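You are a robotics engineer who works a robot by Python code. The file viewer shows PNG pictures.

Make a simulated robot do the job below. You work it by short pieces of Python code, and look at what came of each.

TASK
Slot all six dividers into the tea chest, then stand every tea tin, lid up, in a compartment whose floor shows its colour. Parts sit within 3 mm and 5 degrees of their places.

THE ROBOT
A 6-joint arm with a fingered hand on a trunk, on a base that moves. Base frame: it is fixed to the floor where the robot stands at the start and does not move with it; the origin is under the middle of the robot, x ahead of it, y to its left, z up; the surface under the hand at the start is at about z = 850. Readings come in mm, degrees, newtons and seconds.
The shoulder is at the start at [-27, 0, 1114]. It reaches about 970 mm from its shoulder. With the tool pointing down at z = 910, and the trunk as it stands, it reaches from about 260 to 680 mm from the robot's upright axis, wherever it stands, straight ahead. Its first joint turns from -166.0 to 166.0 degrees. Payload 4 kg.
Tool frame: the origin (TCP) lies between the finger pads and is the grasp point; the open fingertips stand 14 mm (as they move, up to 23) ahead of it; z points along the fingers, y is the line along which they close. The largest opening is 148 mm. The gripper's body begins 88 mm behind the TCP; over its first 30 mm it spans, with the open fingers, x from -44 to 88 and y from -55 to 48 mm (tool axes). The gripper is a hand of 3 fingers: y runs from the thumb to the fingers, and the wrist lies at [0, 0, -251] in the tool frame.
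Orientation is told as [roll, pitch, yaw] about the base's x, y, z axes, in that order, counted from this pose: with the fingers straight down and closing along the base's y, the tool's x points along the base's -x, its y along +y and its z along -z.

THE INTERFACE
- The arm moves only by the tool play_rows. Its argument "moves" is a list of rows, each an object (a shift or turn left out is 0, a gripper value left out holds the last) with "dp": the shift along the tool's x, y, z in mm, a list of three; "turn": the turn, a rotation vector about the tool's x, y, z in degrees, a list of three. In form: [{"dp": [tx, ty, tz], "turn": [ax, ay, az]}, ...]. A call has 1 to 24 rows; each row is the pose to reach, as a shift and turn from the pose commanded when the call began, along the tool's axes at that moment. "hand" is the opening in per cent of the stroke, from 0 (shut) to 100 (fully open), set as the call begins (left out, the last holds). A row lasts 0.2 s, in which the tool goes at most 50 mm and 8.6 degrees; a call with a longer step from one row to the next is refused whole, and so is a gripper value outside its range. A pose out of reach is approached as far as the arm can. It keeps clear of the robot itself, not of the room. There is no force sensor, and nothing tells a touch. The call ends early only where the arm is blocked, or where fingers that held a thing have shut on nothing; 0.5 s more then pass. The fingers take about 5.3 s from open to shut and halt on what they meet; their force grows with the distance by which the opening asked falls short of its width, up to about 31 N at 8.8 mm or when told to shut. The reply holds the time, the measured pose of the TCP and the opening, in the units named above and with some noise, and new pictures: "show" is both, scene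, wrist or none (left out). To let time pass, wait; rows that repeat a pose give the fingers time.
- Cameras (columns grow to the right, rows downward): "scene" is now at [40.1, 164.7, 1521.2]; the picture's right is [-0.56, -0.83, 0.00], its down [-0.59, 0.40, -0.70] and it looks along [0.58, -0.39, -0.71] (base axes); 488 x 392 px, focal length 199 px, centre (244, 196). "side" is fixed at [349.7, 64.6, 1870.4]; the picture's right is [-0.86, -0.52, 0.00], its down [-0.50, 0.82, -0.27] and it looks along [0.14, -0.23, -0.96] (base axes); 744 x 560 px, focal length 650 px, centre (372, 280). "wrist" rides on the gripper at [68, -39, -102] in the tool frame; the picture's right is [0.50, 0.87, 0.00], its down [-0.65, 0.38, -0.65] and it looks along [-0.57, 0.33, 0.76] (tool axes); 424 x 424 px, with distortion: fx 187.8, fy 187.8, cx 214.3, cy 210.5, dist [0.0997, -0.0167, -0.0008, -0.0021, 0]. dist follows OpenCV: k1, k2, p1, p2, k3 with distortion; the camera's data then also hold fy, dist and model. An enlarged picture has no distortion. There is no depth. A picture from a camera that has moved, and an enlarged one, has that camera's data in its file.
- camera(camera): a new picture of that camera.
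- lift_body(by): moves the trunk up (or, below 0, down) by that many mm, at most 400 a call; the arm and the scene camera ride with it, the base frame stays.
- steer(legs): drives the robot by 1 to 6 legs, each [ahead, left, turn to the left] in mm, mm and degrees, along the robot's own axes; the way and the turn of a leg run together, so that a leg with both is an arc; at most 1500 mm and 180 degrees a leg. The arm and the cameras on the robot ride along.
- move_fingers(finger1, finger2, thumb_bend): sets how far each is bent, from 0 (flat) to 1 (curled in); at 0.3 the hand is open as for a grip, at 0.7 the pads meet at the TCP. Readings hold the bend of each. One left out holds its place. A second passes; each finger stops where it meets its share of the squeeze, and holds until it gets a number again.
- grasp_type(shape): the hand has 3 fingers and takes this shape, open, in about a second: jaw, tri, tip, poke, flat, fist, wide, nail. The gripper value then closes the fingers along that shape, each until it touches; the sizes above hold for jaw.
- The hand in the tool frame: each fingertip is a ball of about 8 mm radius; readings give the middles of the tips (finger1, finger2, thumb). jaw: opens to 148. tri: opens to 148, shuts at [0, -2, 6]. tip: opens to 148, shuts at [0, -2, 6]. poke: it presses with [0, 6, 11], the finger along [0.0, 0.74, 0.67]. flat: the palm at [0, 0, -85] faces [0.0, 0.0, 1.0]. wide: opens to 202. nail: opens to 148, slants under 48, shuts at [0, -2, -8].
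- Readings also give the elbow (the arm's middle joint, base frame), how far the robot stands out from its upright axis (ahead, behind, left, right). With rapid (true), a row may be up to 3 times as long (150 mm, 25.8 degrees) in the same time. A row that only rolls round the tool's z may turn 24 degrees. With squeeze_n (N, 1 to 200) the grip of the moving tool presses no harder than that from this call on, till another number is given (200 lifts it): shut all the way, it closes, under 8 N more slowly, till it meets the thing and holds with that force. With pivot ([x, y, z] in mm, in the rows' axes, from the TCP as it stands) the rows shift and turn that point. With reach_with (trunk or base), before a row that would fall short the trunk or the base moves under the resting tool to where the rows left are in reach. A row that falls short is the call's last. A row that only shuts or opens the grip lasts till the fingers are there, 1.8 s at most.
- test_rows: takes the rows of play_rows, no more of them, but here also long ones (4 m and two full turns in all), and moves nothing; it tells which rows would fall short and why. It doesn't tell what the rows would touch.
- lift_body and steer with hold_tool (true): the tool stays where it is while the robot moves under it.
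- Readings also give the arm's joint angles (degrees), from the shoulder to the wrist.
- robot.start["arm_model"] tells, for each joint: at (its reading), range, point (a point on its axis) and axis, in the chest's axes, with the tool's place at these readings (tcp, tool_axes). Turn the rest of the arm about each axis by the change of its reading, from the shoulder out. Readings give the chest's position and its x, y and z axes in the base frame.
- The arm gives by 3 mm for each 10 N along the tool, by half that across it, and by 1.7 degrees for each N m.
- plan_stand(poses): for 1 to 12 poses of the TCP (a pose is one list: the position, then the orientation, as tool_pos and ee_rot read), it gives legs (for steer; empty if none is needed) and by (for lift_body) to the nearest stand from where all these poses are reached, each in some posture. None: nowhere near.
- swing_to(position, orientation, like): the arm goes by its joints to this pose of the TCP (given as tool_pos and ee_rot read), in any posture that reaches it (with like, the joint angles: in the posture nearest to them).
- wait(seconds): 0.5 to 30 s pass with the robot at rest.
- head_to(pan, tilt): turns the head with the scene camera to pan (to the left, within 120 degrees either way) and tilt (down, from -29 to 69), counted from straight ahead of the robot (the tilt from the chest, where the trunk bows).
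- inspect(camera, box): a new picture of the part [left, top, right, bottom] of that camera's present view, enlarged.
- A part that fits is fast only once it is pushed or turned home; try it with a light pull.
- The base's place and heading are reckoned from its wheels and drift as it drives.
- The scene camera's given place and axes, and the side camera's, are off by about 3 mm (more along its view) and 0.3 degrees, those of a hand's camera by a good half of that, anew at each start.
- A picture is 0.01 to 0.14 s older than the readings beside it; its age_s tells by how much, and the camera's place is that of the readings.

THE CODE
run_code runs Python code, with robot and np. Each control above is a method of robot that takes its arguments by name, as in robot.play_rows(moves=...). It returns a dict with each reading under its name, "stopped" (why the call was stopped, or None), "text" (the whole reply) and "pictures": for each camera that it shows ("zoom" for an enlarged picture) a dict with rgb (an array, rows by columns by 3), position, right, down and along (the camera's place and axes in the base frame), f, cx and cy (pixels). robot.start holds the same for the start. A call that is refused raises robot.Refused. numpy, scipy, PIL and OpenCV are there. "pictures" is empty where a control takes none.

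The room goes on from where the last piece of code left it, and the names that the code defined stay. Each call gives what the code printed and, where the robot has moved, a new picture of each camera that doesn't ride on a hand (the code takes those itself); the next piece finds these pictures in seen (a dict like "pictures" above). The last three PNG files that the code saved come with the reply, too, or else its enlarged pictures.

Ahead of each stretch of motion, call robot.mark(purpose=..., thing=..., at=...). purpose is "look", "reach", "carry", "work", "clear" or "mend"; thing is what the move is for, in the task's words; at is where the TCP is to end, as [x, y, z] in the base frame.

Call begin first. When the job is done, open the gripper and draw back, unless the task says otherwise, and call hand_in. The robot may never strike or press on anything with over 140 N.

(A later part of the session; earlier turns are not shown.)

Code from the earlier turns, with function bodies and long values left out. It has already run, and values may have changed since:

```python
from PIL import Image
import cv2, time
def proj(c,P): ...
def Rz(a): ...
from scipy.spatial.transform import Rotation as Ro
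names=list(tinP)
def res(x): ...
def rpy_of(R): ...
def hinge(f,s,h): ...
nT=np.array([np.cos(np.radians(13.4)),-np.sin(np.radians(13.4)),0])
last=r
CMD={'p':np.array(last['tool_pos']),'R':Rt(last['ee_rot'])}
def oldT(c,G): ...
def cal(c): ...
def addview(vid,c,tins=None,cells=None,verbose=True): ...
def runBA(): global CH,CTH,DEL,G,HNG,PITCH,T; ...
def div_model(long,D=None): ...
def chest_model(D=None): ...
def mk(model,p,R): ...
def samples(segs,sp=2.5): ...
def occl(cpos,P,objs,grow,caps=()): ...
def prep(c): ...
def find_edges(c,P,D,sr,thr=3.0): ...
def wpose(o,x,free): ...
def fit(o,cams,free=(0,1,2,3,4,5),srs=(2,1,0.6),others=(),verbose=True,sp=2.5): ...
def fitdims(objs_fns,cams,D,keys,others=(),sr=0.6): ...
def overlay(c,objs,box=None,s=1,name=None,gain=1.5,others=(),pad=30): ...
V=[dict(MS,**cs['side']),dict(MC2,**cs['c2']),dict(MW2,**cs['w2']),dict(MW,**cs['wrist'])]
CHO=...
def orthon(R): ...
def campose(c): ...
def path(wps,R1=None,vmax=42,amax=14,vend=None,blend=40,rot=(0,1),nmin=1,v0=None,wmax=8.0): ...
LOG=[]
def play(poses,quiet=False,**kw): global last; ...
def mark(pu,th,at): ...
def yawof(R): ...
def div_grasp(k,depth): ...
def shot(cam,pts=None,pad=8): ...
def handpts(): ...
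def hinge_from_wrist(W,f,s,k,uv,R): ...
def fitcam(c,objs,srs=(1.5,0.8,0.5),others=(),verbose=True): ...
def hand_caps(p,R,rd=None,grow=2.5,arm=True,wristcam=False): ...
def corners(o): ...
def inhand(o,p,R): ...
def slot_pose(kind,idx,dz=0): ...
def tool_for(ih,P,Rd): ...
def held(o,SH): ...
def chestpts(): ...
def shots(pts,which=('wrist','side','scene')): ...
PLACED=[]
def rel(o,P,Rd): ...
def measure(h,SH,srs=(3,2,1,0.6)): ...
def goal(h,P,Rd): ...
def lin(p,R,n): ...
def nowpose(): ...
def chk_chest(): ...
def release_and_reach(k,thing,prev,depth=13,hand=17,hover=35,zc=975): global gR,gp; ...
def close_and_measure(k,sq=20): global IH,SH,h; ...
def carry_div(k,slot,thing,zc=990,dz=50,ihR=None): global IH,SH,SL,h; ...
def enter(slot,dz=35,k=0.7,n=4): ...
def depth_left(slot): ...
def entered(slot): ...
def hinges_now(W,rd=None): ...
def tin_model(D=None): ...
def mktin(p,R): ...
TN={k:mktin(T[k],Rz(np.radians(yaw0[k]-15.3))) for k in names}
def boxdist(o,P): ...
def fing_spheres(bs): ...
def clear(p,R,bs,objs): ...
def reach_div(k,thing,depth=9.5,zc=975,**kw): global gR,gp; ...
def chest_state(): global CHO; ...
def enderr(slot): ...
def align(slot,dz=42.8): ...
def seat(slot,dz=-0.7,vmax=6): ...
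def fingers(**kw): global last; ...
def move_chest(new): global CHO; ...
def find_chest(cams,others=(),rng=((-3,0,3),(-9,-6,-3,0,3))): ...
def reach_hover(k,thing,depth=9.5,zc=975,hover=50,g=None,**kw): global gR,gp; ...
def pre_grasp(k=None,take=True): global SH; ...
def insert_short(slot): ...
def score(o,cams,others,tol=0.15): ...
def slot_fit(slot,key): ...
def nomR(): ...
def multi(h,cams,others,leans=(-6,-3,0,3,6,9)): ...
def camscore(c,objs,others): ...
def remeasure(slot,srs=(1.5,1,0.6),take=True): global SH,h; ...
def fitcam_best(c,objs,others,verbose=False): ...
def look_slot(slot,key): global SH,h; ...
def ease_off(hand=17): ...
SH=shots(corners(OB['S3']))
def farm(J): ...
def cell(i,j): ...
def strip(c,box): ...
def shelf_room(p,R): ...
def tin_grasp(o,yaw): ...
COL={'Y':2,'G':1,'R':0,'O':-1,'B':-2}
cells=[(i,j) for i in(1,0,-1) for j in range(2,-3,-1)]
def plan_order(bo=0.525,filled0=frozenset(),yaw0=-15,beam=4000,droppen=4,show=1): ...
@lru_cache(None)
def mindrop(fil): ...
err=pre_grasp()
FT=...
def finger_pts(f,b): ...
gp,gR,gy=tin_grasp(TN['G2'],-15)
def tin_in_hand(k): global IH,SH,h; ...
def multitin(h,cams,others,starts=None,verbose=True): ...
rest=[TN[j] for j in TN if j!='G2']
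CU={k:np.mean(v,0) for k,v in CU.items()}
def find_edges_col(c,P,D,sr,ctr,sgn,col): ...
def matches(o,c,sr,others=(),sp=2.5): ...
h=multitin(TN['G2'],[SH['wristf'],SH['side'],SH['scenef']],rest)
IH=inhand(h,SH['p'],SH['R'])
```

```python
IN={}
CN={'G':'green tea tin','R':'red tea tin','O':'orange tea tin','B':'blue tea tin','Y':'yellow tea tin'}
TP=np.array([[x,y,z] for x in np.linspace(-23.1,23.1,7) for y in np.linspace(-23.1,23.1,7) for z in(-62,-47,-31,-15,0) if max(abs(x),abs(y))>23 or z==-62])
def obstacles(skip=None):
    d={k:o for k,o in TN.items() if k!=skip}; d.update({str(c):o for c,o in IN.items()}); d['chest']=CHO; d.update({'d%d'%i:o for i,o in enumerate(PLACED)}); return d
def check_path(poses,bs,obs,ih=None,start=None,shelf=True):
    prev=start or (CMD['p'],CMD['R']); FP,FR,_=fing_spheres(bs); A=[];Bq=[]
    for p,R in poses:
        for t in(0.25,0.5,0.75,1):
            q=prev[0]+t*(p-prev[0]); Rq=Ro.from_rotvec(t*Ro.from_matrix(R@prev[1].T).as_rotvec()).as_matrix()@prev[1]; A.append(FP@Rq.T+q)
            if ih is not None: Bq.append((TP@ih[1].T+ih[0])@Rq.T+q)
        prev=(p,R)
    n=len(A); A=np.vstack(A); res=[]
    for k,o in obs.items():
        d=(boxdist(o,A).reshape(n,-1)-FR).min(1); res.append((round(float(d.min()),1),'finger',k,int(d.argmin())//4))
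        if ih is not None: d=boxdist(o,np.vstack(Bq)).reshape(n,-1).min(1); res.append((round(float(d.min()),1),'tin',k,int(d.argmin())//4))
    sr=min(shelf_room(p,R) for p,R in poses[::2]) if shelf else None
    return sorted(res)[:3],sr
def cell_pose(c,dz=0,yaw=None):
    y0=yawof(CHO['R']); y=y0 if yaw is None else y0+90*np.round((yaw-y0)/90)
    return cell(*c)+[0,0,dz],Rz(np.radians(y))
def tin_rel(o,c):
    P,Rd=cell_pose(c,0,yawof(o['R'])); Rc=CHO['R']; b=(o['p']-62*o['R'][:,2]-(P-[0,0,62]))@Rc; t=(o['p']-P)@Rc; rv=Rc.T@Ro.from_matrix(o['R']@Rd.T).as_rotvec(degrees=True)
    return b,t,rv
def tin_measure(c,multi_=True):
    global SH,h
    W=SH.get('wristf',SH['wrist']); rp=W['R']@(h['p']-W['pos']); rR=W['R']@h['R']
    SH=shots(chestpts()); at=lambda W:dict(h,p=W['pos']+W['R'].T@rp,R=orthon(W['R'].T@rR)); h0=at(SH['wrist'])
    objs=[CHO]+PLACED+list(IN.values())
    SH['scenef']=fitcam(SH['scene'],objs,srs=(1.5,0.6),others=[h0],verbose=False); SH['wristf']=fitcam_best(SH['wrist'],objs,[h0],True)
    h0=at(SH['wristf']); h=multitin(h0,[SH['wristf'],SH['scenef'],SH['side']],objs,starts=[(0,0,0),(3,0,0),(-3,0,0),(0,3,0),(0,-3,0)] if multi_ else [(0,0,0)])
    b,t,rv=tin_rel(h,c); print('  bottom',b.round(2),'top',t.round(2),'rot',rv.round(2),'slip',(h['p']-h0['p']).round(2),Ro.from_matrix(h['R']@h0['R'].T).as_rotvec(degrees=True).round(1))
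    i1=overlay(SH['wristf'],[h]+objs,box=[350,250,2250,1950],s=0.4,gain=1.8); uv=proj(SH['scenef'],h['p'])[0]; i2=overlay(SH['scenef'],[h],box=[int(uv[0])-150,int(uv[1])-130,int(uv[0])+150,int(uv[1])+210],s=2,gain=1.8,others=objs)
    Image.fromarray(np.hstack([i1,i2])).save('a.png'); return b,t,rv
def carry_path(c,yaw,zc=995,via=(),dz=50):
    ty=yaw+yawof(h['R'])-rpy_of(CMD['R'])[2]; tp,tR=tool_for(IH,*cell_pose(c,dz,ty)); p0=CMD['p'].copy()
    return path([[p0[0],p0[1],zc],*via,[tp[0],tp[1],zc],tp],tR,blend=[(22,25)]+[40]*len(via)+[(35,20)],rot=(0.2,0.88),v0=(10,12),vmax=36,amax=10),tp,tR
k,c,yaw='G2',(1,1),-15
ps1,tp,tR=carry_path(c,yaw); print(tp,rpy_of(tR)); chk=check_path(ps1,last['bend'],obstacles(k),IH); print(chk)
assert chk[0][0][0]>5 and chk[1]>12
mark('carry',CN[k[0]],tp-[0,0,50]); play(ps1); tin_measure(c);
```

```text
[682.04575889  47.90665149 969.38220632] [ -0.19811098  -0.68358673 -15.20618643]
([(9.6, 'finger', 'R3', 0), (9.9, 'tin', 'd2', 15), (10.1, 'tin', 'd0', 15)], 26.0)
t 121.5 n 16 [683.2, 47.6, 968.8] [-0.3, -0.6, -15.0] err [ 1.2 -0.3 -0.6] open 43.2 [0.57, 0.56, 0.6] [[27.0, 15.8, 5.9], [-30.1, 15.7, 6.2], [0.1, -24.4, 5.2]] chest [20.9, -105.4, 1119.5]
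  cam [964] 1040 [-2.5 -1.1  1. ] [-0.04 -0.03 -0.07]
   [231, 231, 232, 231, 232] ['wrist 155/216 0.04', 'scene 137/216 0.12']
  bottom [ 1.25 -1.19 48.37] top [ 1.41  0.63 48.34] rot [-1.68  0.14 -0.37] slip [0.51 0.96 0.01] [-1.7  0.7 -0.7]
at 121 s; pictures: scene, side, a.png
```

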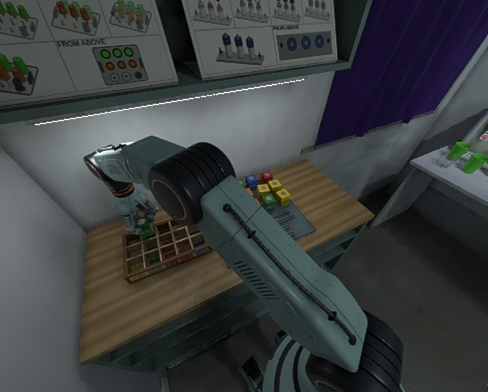

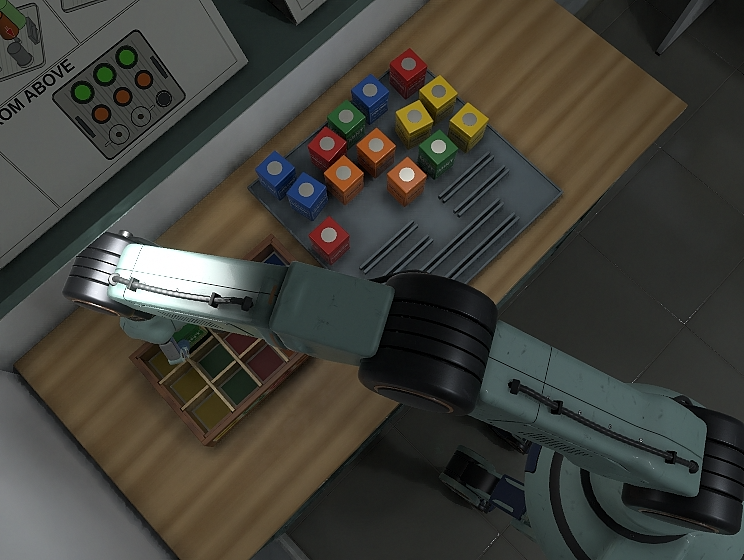

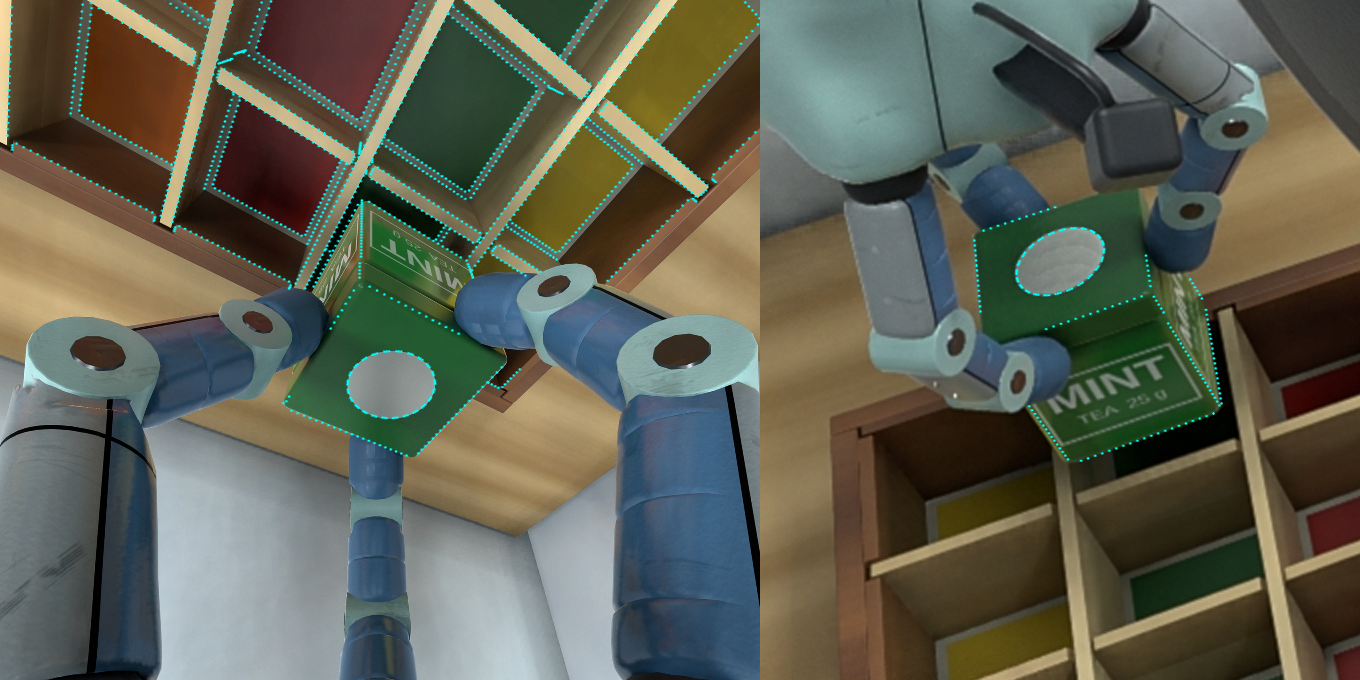

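```python
def tin_lower(c,dz,kk=0.85,vmax=9):
    y=yawof(h['R']); z0=tin_rel(h,c)[0][2]; rows=[]
    pe,R=goal(h,*cell_pose(c,dz,y)); b=tin_rel(h,c)[0]; pe=pe+(1-kk)*CHO['R']@np.array([b[0],b[1],0])
    zs=[]; z=z0
    if z0>41: zs=[z0-(z0-41)*f for f in(0.25,0.6,1.0)]; z=41
    v=4 if zs else 2
    while z>dz+0.01:
        v=min(v+3,vmax,max(3,np.sqrt(2*3.5*(z-dz))-1.5)); z=max(dz,z-v)
        if z-dz<1: z=dz
        zs.append(z)
    rv=Ro.from_matrix(R@CMD['R'].T).as_rotvec(); n0=max(1,int(np.ceil(np.degrees(np.linalg.norm(rv))/3)))
    for i,z in enumerate(zs):
        f=min(1,(i+1)/n0); p=pe+[0,0,z-dz]; p[:2]=CMD['p'][:2]+f*(p[:2]-CMD['p'][:2]); rows.append((p,Ro.from_rotvec(rv*f).as_matrix()@CMD['R']))
    play(rows)
tin_lower(c,33); b,t,rv=tin_measure(c)
if b[2]<36 and np.abs(rv).max()<4: tin_lower(c,0.3); tin_measure(c)
```

```text
t 122.9 n 5 [680.4, 47.2, 951.7] [1.4, -0.8, -14.8] err [-0.3 -0.3 -2.3] open 43.2 [0.57, 0.56, 0.6] [[27.7, 16.6, 6.1], [-28.8, 16.7, 7.0], [0.1, -24.4, 5.2]] chest [20.8, -105.4, 1119.5]
  cam [880] 952 [-1.  -2.4 -0.2] [ 0.09 -0.11 -0.04]
   [226, 226, 226, 226, 226] ['wrist 185/195 0.03', 'scene 116/161 0.24']
  bottom [ 1.41  1.78 31.67] top [ 0.64  0.64 31.65] rot [ 1.06 -0.72 -0.19] slip [ 0.79  0.42 -1.08] [ 0.9 -1.   0.2]
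t 124.4 n 5 [678.9, 46.7, 921.7] [0.4, -0.4, -15.0] err [-1.3 -0.5 -1. ] open 43.8 [0.57, 0.56, 0.6] [[27.7, 16.6, 6.1], [-28.8, 16.7, 7.0], [0.1, -24.4, 5.2]] chest [20.9, -105.4, 1119.5]
  cam [718] 783 [-1.1 -1.9  0.8] [-0.05 -0.   -0.03]
   [187, 187, 187, 187, 187] ['wrist 136/136 0.04', 'scene 92/92 0.20']
  bottom [ 0.35 -0.53  1.56] top [0.45 0.   1.55] rot [-0.5   0.09 -0.41] slip [-0.3   0.41  0.44] [-0.5  0.5 -0.2]
at 124 s; pictures: scene, side, a.png
```

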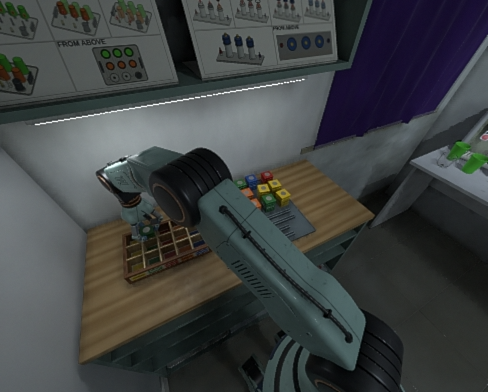

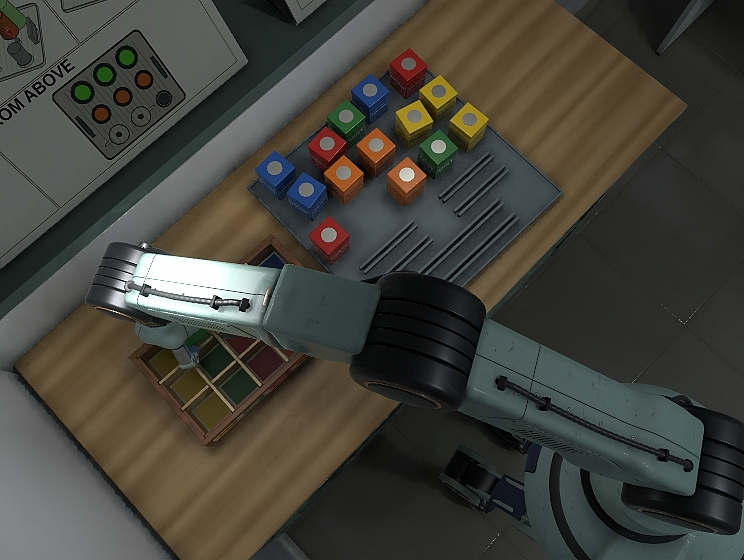

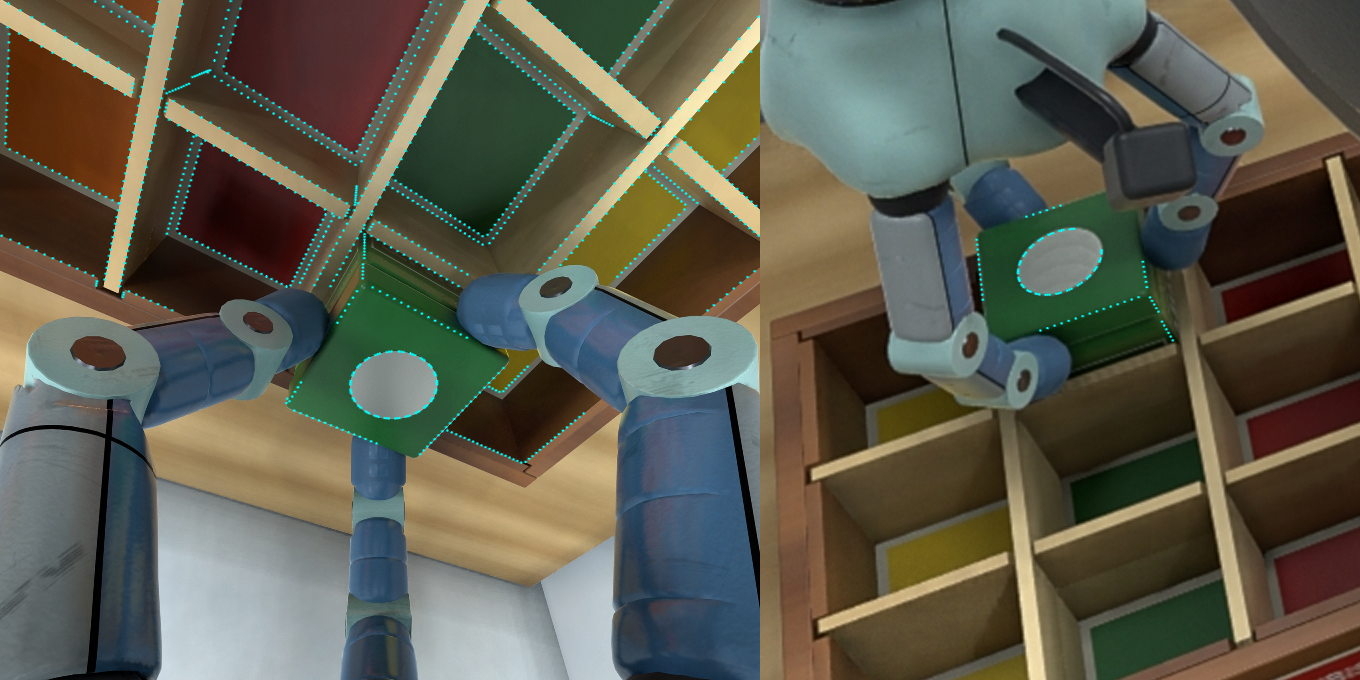

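```python
def release_tin(k,c,hand=42):
    mark('clear',CN[k[0]],CMD['p']+[0,0,40]); play([(CMD['p'],CMD['R'])],hand=hand)
    b,t,rv=tin_measure(c,False); return b,t,rv
b,t,rv=release_tin(k,c)
def commit(k,c): IN[c]=dict(h); del TN[k]
commit(k,c)
TIH=np.array([0,3.0,-0.8])
YAWS=(75,-15,-105,-195)
t0=time.time(); ORDER=plan_order(bo=0.53,filled0=frozenset(IN),beam=8000,show=2); print(time.time()-t0)
```

```text
t 125.6 n 1 [678.7, 46.8, 922.0] [0.5, -0.3, -14.9] err [-1.5 -0.4 -0.7] open 62.3 [0.53, 0.53, 0.53] [[34.4, 20.2, 6.0], [-34.0, 19.9, 5.6], [-0.1, -39.2, 5.5]] chest [20.8, -105.4, 1119.5]
  cam [662] 783 [-1.2 -1.9  0.8] [-0.04 -0.05 -0.02]
   [223] ['wrist 163/179 0.07', 'scene 123/130 0.19']
  bottom [ 0.12  1.73 -0.31] top [ 0.3   1.8  -0.31] rot [-0.06  0.16 -0.25] slip [ 0.56  1.76 -2.18] [ 0.4 -0.   0.1]
44.2
   ('R3', -15, 22.8, (1, 0), -15, 9.2)
   ('O2', -15, -1.0, (1, -1), -15, 9.2)
   ('B3', -105, 9.9, (1, -2), -15, 9.2)
   ('O1', -105, 5.7, (0, -1), -105, 1.5)
   ('O3', -195, 22.2, (-1, -1), -105, 9.2)
   ('B1', -105, 29.8, (-1, -2), -15, 1.5)
   ('Y3', -15, 2.0, (-1, 2), -15, 56.9)
   ('G3', -105, 15.4, (0, 1), -105, 1.5)
   ('R1', -195, 10.1, (-1, 0), -195, 1.5)
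   ('Y1', -195, 3.0, (1, 2), -195, 1.5)
   ('G1', -195, 12.5, (-1, 1), -105, -12.4)
   ('B2', -105, 8.9, (0, -2), -105, -14.4)
   ('Y2', -105, 21.3, (0, 2), -105, -14.4)
   ('R2', -105, 99, (0, 0), -105, -14.4)
44.5
   ('R3', -15, 22.8, (1, 0), -15, 9.2)
   ('O2', -15, -1.0, (1, -1), -15, 9.2)
   ('B3', -105, 9.9, (1, -2), -15, 9.2)
   ('O1', -105, 5.7, (0, -1), -105, 1.5)
   ('O3', -195, 22.2, (-1, -1), -105, 9.2)
   ('B1', -105, 29.8, (-1, -2), -15, 1.5)
   ('Y3', -15, 2.0, (-1, 2), -15, 56.9)
   ('G3', -105, 15.4, (0, 1), -105, 1.5)
   ('R1', -195, 10.1, (-1, 0), -195, 1.5)
   ('Y1', -195, 3.0, (1, 2), -195, 1.5)
   ('G1', -195, 12.5, (-1, 1), -105, -12.4)
   ('Y2', -105, 21.3, (0, 2), -105, -14.4)
   ('B2', -105, 8.9, (0, -2), -15, -12.4)
   ('R2', -15, 99, (0, 0), -15, -14.4)
30.734440326690674
at 126 s; pictures: scene, side, a.png
```

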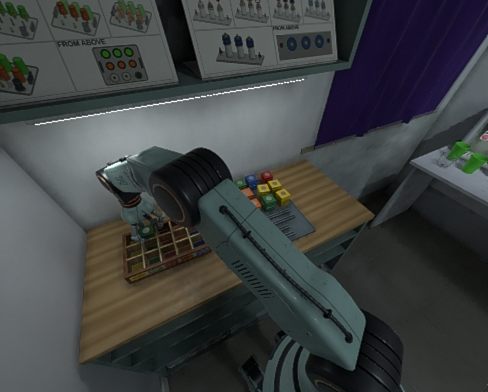

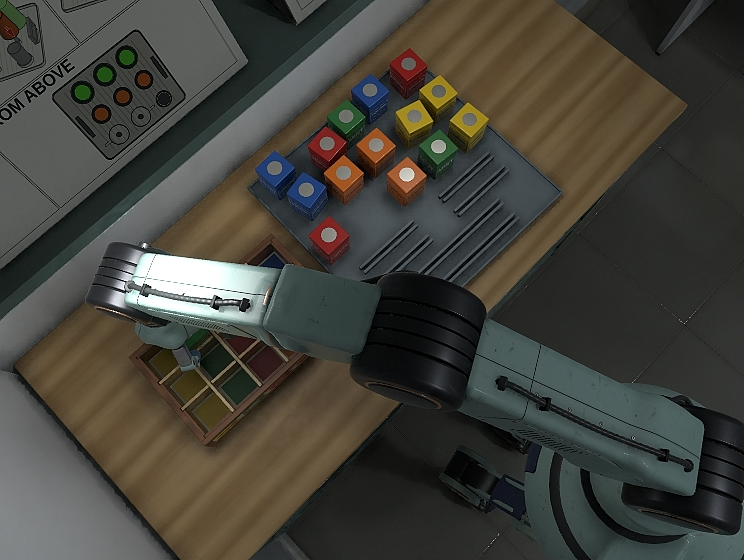

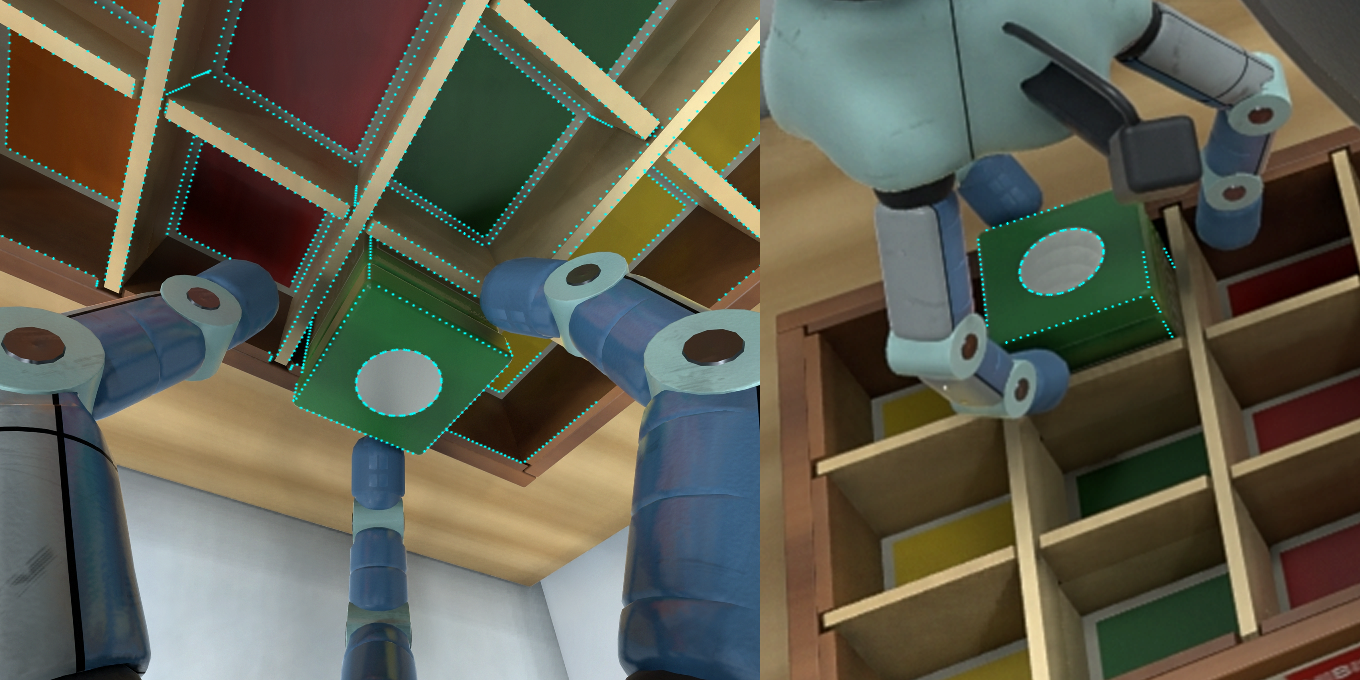

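```python
def plan_order(bo=0.53,yaw0=-15,beam=4000,droppen=4,show=1,wr=0.3,mmin=-1):
    filled0=frozenset(IN)
    CT={c:mktin(cell(*c),CHO['R']) for c in cells}; nm=list(TN)
    pc={(k,y):{j:clear(*tin_grasp(TN[k],y)[:2],[bo]*3,{j:TN[j]})[0][0] for j in nm if j!=k} for k in nm for y in YAWS}
    cc={(c,y):{d:clear(*tin_grasp(CT[c],y)[:2],[bo]*3,{d:CT[d]})[0][0] for d in cells if d!=c} for c in cells for y in YAWS}
    py={(k,y):tin_grasp(TN[k],y)[2] for k in nm for y in YAWS}
    uT=np.array([-nT[1],nT[0],0])
    front={k:[j for j in nm if (TN[k]['p']-TN[j]['p'])@nT>40 and abs((TN[k]['p']-TN[j]['p'])@uT)<50] for k in nm}
    B={(frozenset(nm),filled0,yaw0):(0,[])}
    for step in range(len(nm)):
        N={}
        for (rem,fil,ly),(cost,seq) in B.items():
            for k in rem:
                base=cost+(2.0*sum(j in rem for j in front[k]) if TN[k]['p']@nT>620 else 0)
                for y in YAWS:
                    m=min([pc[k,y][j] for j in rem if j!=k]+[99])
                    if m<mmin or y>50: continue
                    c1=base+max(0,4-m)**2*0.6+(abs(py[k,y]-(ly-25))/90)**2*wr
                    for i in(1,0,-1):
                        c=(i,COL[k[0]])
                        if c in fil: continue
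                        for y2 in YAWS:
                            m2=min([cc[c,y2][d] for d in fil]+[99]); drop=m2<0
                            c2=c1+(droppen+(1.5 if i==1 else 0) if drop else max(0,4-m2)*0.2)+(abs(y2-25-py[k,y])/90)**2*wr+(y2>50)
                            key=(rem-{k},fil|{c},y2)
                            if key not in N or N[key][0]>c2: N[key]=(c2,seq+[(k,y,m,c,y2,m2)])
        B=dict(sorted(N.items(),key=lambda t:t[1][0]+droppen*mindrop(t[0][1]))[:beam])
    best=sorted(B.values(),key=lambda t:t[0])
    for cost,seq in best[:show]:
        print(round(cost,1))
        for s in seq: print('  ',s)
    return best[0][1] if best else None
for mm in (0.5,-0.5): ORDER=plan_order(beam=12000,mmin=mm) or ORDER
for k_,ex in (('O3',['R3']),('O1',['R3','B3','O3']),('O2',['R3','O3','G3','Y1']),('O2',['R3','O3','G3','O1'])):
    print(k_,ex,[(y,clear(*tin_grasp(TN[k_],y)[:2],[0.53]*3,{j:TN[j] for j in TN if j!=k_ and j not in ex})[0]) for y in(-15,-105,-195)])
```

```text
42.7
   ('R3', -15, 22.8, (1, 0), -15, 9.2)
   ('Y3', -15, 2.0, (-1, 2), -15, 56.9)
   ('G3', -105, -0.1, (0, 1), -105, 1.5)
   ('O3', -105, 18.0, (1, -1), -15, 9.2)
   ('B3', -105, 9.9, (1, -2), -15, 9.2)
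   ('O1', -105, 0.0, (0, -1), -105, 1.5)
   ('O2', -105, 5.4, (-1, -1), -105, 9.2)
   ('R1', -195, 10.1, (-1, 0), -195, 1.5)
   ('Y1', -195, 3.0, (1, 2), -195, 1.5)
   ('G1', -195, 12.5, (-1, 1), -105, -12.4)
   ('Y2', -105, 21.3, (0, 2), -105, -14.4)
   ('R2', -105, 8.0, (0, 0), -105, -14.4)
   ('B1', -105, 99, (-1, -2), -15, 1.5)
   ('B2', -15, 99, (0, -2), -15, -12.4)
O3 ['R3'] [(-15, (-5.4, 'G3', 'th')), (-105, (-0.2, 'G3', 'f2')), (-195, (-0.4, 'O2', 'f1'))]
O1 ['R3', 'B3', 'O3'] [(-15, (-5.3, 'O2', 'th')), (-105, (0.0, 'O2', 'f2')), (-195, (-11.8, 'R1', 'f1'))]
O2 ['R3', 'O3', 'G3', 'Y1'] [(-15, (-1.0, 'G1', 'f2')), (-105, (-0.0, 'O1', 'f1')), (-195, (-5.4, 'O1', 'th'))]
O2 ['R3', 'O3', 'G3', 'O1'] [(-15, (-1.0, 'G1', 'f2')), (-105, (5.4, 'R1', 'f1')), (-195, (-0.4, 'G1', 'f1'))]
at 126 s; pictures: none, as the robot has not moved
```

```python
def reach_tin(k,yaw,tight=False,zc=965,off=(0,0,0),hand=None):
    global gp,gR
    gp,gR,gy=tin_grasp(TN[k],yaw); gp=gp+gR@np.array(off,float); p0=CMD['p'].copy(); g2=gp-np.array([0.3,-0.6,0.0])
    hand=hand or (41.5 if tight else 44)
    end=g2+[0,0,22] if tight else g2
    ps1=path([[p0[0],p0[1],zc],[g2[0],g2[1],zc],end],gR,blend=[(22,50),(50,20)],rot=(0.11,0.93 if tight else 0.87),vmax=40,amax=11,vend=None if tight else (18,9))
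    chk=check_path(ps1,[0.3+(82-(hand*0.74+8))/185]*3,obstacles()); print('reach',k,len(ps1),chk)
    assert chk[0][0][0]>-1.5 and chk[1]>12
    mark('reach',CN[k[0]],gp); play(ps1,hand=hand)
    s=tins_state()
    if tight:
        err=pre_grasp(); print(clear(gp,gR,last['bend'],TN)); assert np.abs(err).max()<4
        play(path([gp-0.7*err-0.3*np.array([0.3,-0.6,0])],gR,vmax=8,amax=5))
def tins_state(allp=False):
    pts=chestpts()+[o['p']+[a*35,b*35,z] for o in TN.values() for a in(-1,1) for b in(-1,1) for z in(0,-62)]
    s=shots(pts,('side',)); c_=fit(CHO,[s['side']],free=(0,1,5),others=PLACED+list(IN.values()),srs=(1.5,0.6),verbose=False)
    print('chest moved',((c_['p']-CHO['p'])@CHO['R']).round(2),round(yawof(c_['R'])-yawof(CHO['R']),2),c_['info'])
    return s
def grip_tin(k,sq=10):
    global SH,h,IH
    play([(CMD['p'],CMD['R'])],hand=0,squeeze_n=sq)
    SH=shots(corners(TN[k])); rest=[TN[j] for j in TN if j!=k]
    h=multitin(TN[k],[SH['wrist']],rest); IH=inhand(h,SH['p'],SH['R']); rv=Ro.from_matrix(TN[k]['R'].T@h['R']).as_rotvec(degrees=True)
    print('in hand',IH[0].round(1),'moved',(h['p']-TN[k]['p']).round(1),rv.round(1))
    overlay(SH['wrist'],[h],box=[350,250,2250,1950],s=0.35,name='b.png',gain=1.8)
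    assert 38<last['opening']<50 and np.linalg.norm(h['p']-TN[k]['p'])<7 and np.abs(rv).max()<7
def carry_tin(k,c,yaw,zc=995,via=()):
    ps1,tp,tR=carry_path(c,yaw,zc,via); chk=check_path(ps1,last['bend'],obstacles(k),IH); print('carry',len(ps1),rpy_of(tR).round(1),chk)
    assert min([d for d,w,_,i in chk[0] if i>0]+[9])>4 and chk[1]>10
    mark('carry',CN[k[0]],tp-[0,0,50]); play(ps1); return tin_measure(c)
def tin_lower(c,dz,kk=0.85,vmax=9,bias=0.0):
    y=yawof(h['R']); z0=tin_rel(h,c)[0][2]; rows=[]
    P,Rd=cell_pose(c,dz,y); Rd=Ro.from_rotvec(0.2*Ro.from_matrix(h['R']@Rd.T).as_rotvec()).as_matrix()@Rd; P=P-[0,0,62]+62*Rd[:,2]
    pe,R=goal(h,P,Rd); b=tin_rel(h,c)[0]; pe=pe+(1-kk)*CHO['R']@np.array([b[0],b[1],0])-bias*R[:,1]
    zs=[]; z=z0
    if z0>41: zs=[z0-(z0-41)*f for f in(0.25,0.6,1.0)]; z=41
    v=4 if zs else 2
    while z>dz+0.01:
        v=min(v+3,vmax,max(3,np.sqrt(2*3.5*(z-dz))-1.5)); z=max(dz,z-v)
        if z-dz<1: z=dz
        zs.append(z)
    rv=Ro.from_matrix(R@CMD['R'].T).as_rotvec(); n0=max(1,int(np.ceil(np.degrees(np.linalg.norm(rv))/3)))
    for i,z in enumerate(zs):
        f=min(1,(i+1)/n0); p=pe+[0,0,z-dz]; p[:2]=CMD['p'][:2]+f*(p[:2]-CMD['p'][:2]); rows.append((p,Ro.from_rotvec(rv*f).as_matrix()@CMD['R']))
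    play(rows)
def set_tin(k,c,dz=0.0,hand=41.5):
    b,t,rv=tin_rel(h,c); assert np.abs(b[:2]).max()<7 and np.abs(rv).max()<7 and b[2]>43
    tin_lower(c,33); b,t,rv=tin_measure(c)
    assert b[2]<36.5 and np.abs(rv).max()<4 and np.abs(b[:2]).max()<3
    tin_lower(c,dz,kk=0.8,bias=0.8)
    if dz<3:
        b,t,rv=tin_measure(c); assert t[2]<4
    b,t,rv=release_tin(k,c,hand); assert abs(t[2])<1.5; commit(k,c)
reach_tin('R3',-15); grip_tin('R3'); carry_tin('R3',(1,0),-15,zc=985); set_tin('R3',(1,0))
```

```text
reach R3 13 ([(2.8, 'finger', '(1, 1)', 0), (3.6, 'finger', 'R3', 11), (9.0, 'finger', 'chest', 0)], 46.0)
t 128.6 n 13 [580.7, -190.2, 920.3] [-0.1, -0.2, -13.9] err [-0.  -1.5 -0.7] open 64.9 [0.53, 0.53, 0.52] [[34.7, 20.1, 5.5], [-35.7, 19.8, 6.4], [-0.1, -41.1, 6.4]] chest [20.9, -105.4, 1119.5]
chest moved [ 0. -0.  0.] 0.0 ['side 897/897 0.04']
t 131.3 n 1 [580.7, -190.3, 920.5] [-0.1, -0.2, -13.9] err [-0.  -1.6 -0.5] open 0.0 [0.7, 0.7, 0.7] [[6.0, 2.4, 6.2], [-7.0, 4.0, 6.2], [0.2, -8.1, 6.2]] chest [20.8, -105.4, 1119.5]
   [0, 0, 0, 0, 0, 0, 0, 0, 0] []
in hand [ 0.2  3.2 -0.1] moved [0. 0. 0.] [0. 0. 0.]
Traceback (most recent call last):
  File "code82", line 55, in <module>
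    reach_tin('R3',-15); grip_tin('R3'); carry_tin('R3',(1,0),-15,zc=985); set_tin('R3',(1,0))
                         ~~~~~~~~^^^^^^
  File "code82", line 27, in grip_tin
    assert 38<last['opening']<50 and np.linalg.norm(h['p']-TN[k]['p'])<7 and np.abs(rv).max()<7
           ^^^^^^^^^^^^^^^^^^^^^^^^^^^^^^^^^^^^^^^^^^^^^^^^^^^^^^^^^^^^^^^^^^^^^^^^^^^^^^^^^^^^
AssertionError
at 131 s; pictures: scene, side, b.png
```

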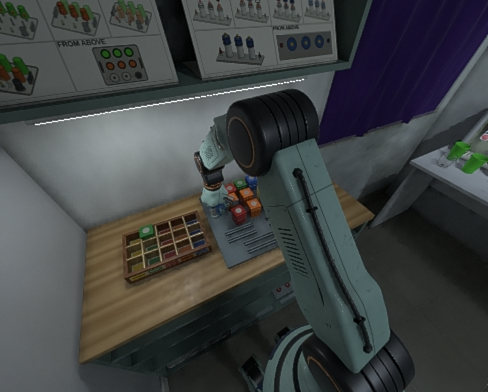

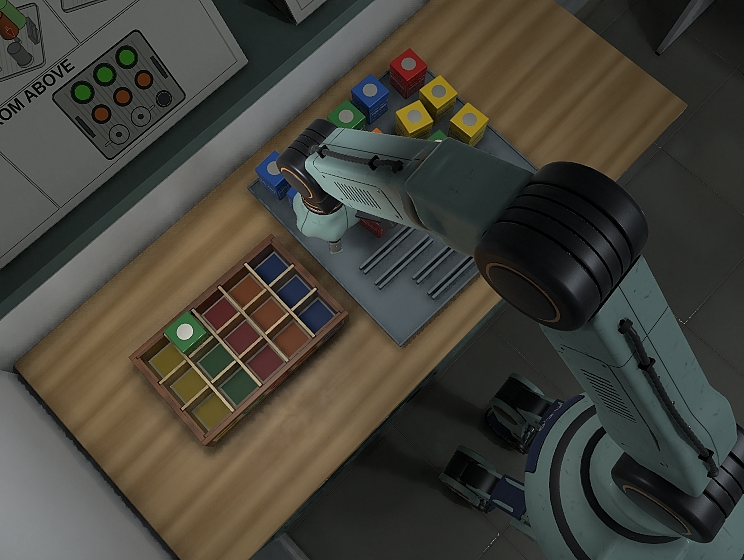

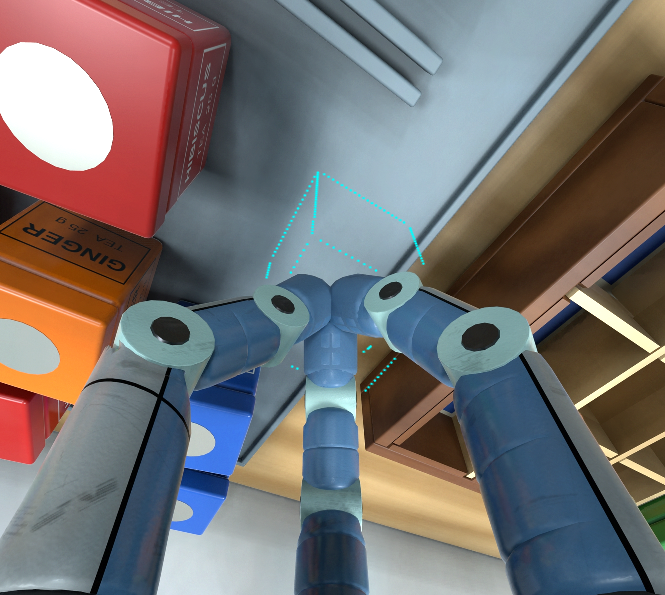

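```python
pts=[o['p']+[a*35,b*35,z] for o in TN.values() for a in(-1,1) for b in(-1,1) for z in(0,-62)]+[np.array([450,-250,860])]
SH=shots(pts)
tl=list(TN.values())
overlay(SH['wrist'],tl,box=[100,100,2450,2300],s=0.5,name='a.png',gain=1.6)
overlay(SH['scene'],tl,box=[0,0,*SH['scene']['rgb'].shape[1::-1]],s=1200,name='b.png',gain=1.7)
overlay(SH['side'],tl,box=[0,0,*SH['side']['rgb'].shape[1::-1]],s=1000,name='c.png',gain=1.6)
print(LOG[-2]['text']); print(LOG[-1]['text'])
```

```text
t: 128.6
tool_pos: [580.7, -190.2, 920.3]
ee_rot: [-0.1, -0.2, -13.9]
opening: 64.9
shape: jaw
bend: [0.53, 0.53, 0.52]
fingertips: [[34.7, 20.1, 5.5], [-35.7, 19.8, 6.4], [-0.1, -41.1, 6.4]]
joint angles: [3.0, 30.2, 0.0, 95.7, 0.4, 45.8, -85.2]
elbow: [311.5, -147.1, 1382.8]
joints allow a turn about the tool's z of: [250.0, -80.0]
trunk travel left (down, up): [-265.0, 52.0]
robot x, y, heading: [79.6, -108.5, -5.7]
stands out: [582.0, 285.0, 361.0, 260.0]
chest position: [20.9, -105.4, 1119.5]
chest axes: [[0.9847, -0.1004, -0.1425], [0.1014, 0.9948, 0.0], [0.1418, -0.0144, 0.9898]]
head pan, tilt: [-34.0, 45.3]
t: 131.3
tool_pos: [580.7, -190.3, 920.5]
ee_rot: [-0.1, -0.2, -13.9]
opening: 0.0
shape: jaw
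bend: [0.7, 0.7, 0.7]
fingertips: [[6.0, 2.4, 6.2], [-7.0, 4.0, 6.2], [0.2, -8.1, 6.2]]
joint angles: [3.0, 30.1, 0.0, 95.8, 0.4, 45.8, -85.2]
elbow: [311.5, -147.1, 1382.8]
joints allow a turn about the tool's z of: [250.0, -80.0]
trunk travel left (down, up): [-265.0, 52.0]
robot x, y, heading: [79.6, -108.5, -5.7]
stands out: [561.0, 285.0, 361.0, 260.0]
chest position: [20.8, -105.4, 1119.5]
chest axes: [[0.9847, -0.1004, -0.1424], [0.1014, 0.9948, 0.0], [0.1417, -0.0145, 0.9898]]
head pan, tilt: [-34.0, 45.3]
at 131 s; pictures: a.png, b.png, c.png
```

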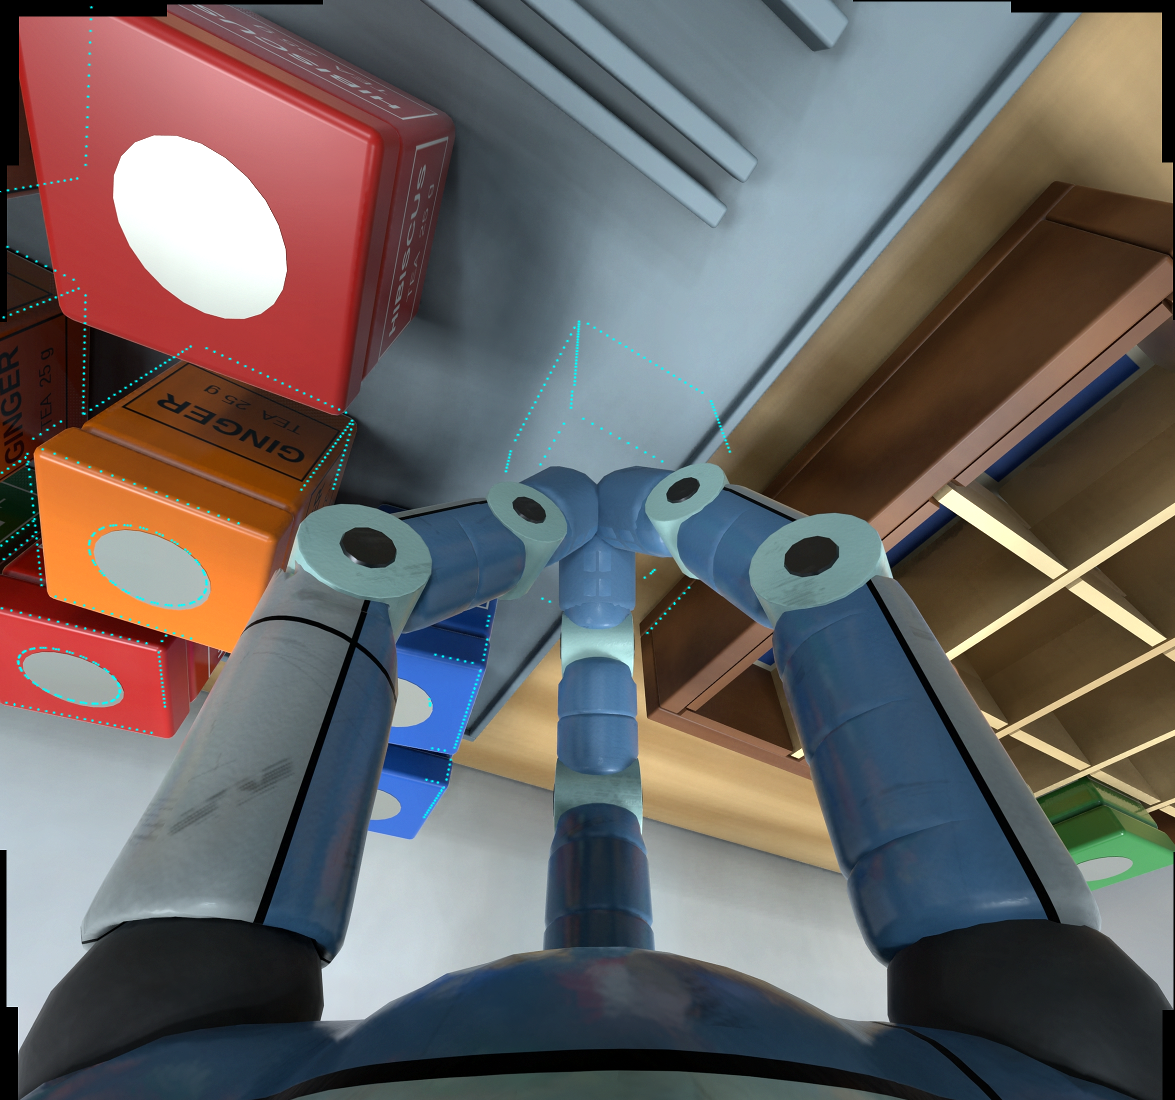

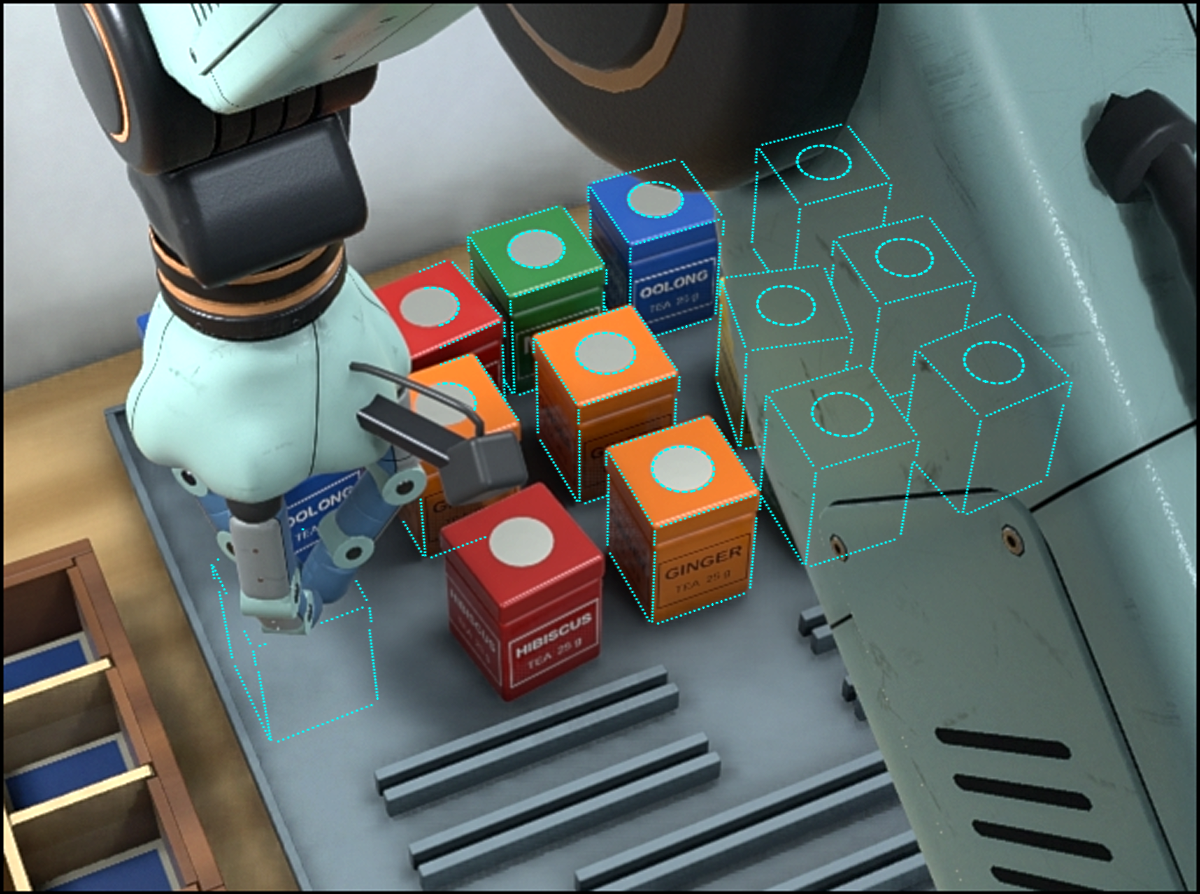

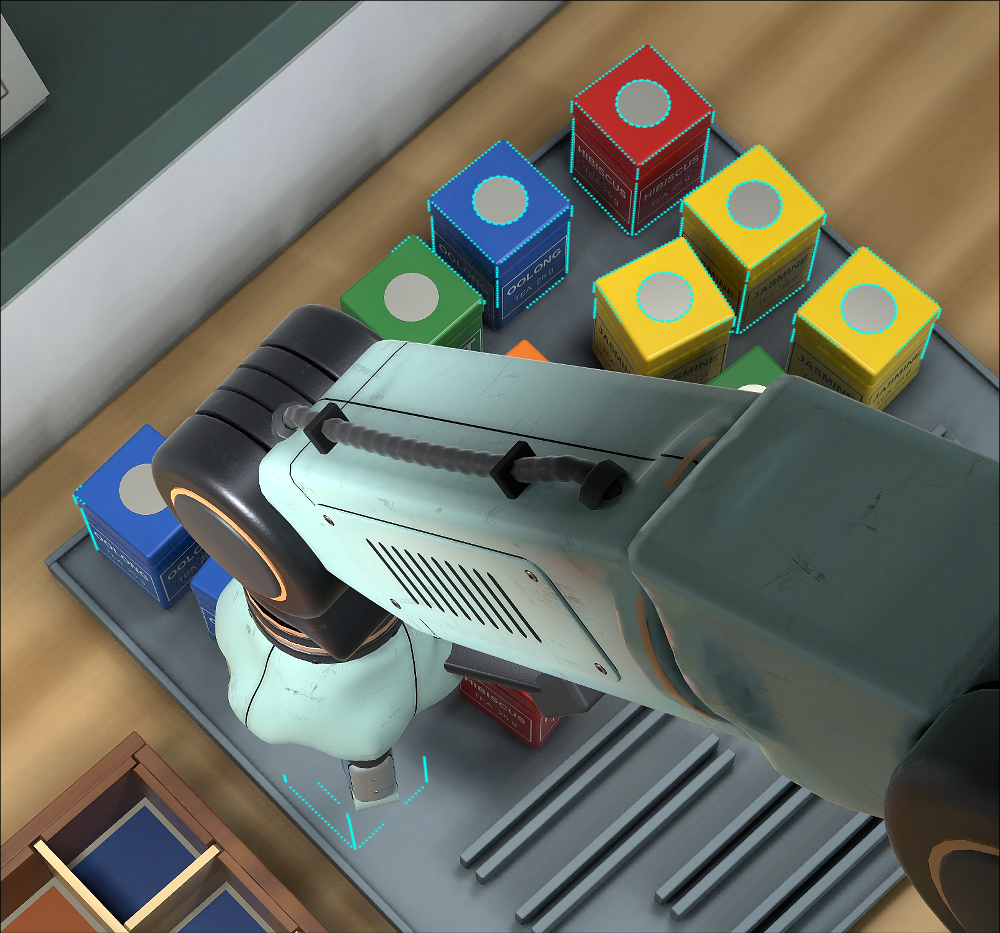

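```python
import os,glob
fs=sorted(glob.glob('**/*.png',recursive=True),key=os.path.getmtime); print(len(fs)); 
tt=[os.path.getmtime(f) for f in fs]
for i in range(len(fs)-330,len(fs)):
    if 'zoom' not in fs[i]: print(i,fs[i],round(tt[i]-tt[-1],1))
sv=dict(CMD); CMD['p']=np.array([680.2,47.2,922.7]); g2=sv['p']
for p,R in path([[680.2,47.2,965],[g2[0],g2[1],965],g2],sv['R'],blend=[(22,50),(50,20)],rot=(0.11,0.87),vmax=40,amax=11,vend=(18,9)): print(p.round(1))
CMD.update(sv)
```

```text
4142
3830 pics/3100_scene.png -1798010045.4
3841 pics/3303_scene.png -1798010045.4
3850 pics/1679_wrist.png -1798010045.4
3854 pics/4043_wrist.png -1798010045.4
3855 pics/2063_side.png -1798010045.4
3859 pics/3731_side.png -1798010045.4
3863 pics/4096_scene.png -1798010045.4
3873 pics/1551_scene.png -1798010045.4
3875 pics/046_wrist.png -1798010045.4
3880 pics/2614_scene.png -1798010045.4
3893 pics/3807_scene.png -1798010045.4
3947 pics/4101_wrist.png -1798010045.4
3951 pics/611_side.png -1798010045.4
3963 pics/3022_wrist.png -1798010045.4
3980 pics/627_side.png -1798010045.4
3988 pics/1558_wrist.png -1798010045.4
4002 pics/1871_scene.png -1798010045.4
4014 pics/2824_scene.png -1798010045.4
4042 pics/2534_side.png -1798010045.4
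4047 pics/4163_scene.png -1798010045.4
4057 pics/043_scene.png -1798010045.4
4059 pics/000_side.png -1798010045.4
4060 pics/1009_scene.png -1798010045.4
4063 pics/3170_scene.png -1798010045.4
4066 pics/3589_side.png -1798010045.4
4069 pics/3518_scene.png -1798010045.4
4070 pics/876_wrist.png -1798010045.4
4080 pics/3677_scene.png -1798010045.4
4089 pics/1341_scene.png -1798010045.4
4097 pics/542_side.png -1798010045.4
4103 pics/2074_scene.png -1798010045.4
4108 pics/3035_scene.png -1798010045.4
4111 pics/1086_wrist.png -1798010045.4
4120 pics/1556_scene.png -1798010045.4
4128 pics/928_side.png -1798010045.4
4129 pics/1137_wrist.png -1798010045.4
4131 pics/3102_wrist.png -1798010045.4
4132 chest.png -2803.1
4133 div.png -2802.4
4134 tins.png -2801.6
4135 s_chest.png -2793.8
4136 s_div.png -2793.4
4137 s_tins.png -2793.1
4138 o.png -2766.5
4139 a.png -1.1
4140 b.png -0.6
4141 c.png 0.0
[680.2  47.2 928.9]
[680.1  47.  945.4]
[672.6  29.2 961.9]
[658.4  -4.4 965. ]
[643.3 -40.3 965. ]
[628.2 -76.1 965. ]
[ 613.1 -111.9  965. ]
[ 598.1 -147.5  964.9]
[ 586.1 -175.9  960.5]
[ 580.8 -188.6  946.6]
[ 580.7 -188.7  935.6]
[ 580.7 -188.7  926.8]
[ 580.7 -188.7  921. ]
at 131 s; pictures: none, as the robot has not moved
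```

```python
fs=sorted([f for f in glob.glob('pics/*.png') if 'zoom' not in f],key=lambda f:int(os.path.basename(f).split('_')[0])); print(fs[-26:])
ws=[f for f in fs if 'wrist' in f][-7:]; print(ws)
Image.fromarray(np.hstack([np.clip(np.array(Image.open(f).convert('RGB'))*1.3,0,255).astype(np.uint8) for f in (ws[1],ws[2],ws[3])])).save('a.png')
```

```text
['pics/3946_side.png', 'pics/3948_wrist.png', 'pics/3949_wrist.png', 'pics/3999_side.png', 'pics/4000_side.png', 'pics/4010_scene.png', 'pics/4011_scene.png', 'pics/4016_side.png', 'pics/4016_scene.png', 'pics/4018_wrist.png', 'pics/4019_side.png', 'pics/4020_side.png', 'pics/4042_wrist.png', 'pics/4043_wrist.png', 'pics/4093_side.png', 'pics/4094_side.png', 'pics/4096_scene.png', 'pics/4097_scene.png', 'pics/4099_side.png', 'pics/4099_scene.png', 'pics/4100_wrist.png', 'pics/4101_wrist.png', 'pics/4151_side.png', 'pics/4152_side.png', 'pics/4162_scene.png', 'pics/4163_scene.png']
['pics/3948_wrist.png', 'pics/3949_wrist.png', 'pics/4018_wrist.png', 'pics/4042_wrist.png', 'pics/4043_wrist.png', 'pics/4100_wrist.png', 'pics/4101_wrist.png']
at 131 s; pictures: a.png
```

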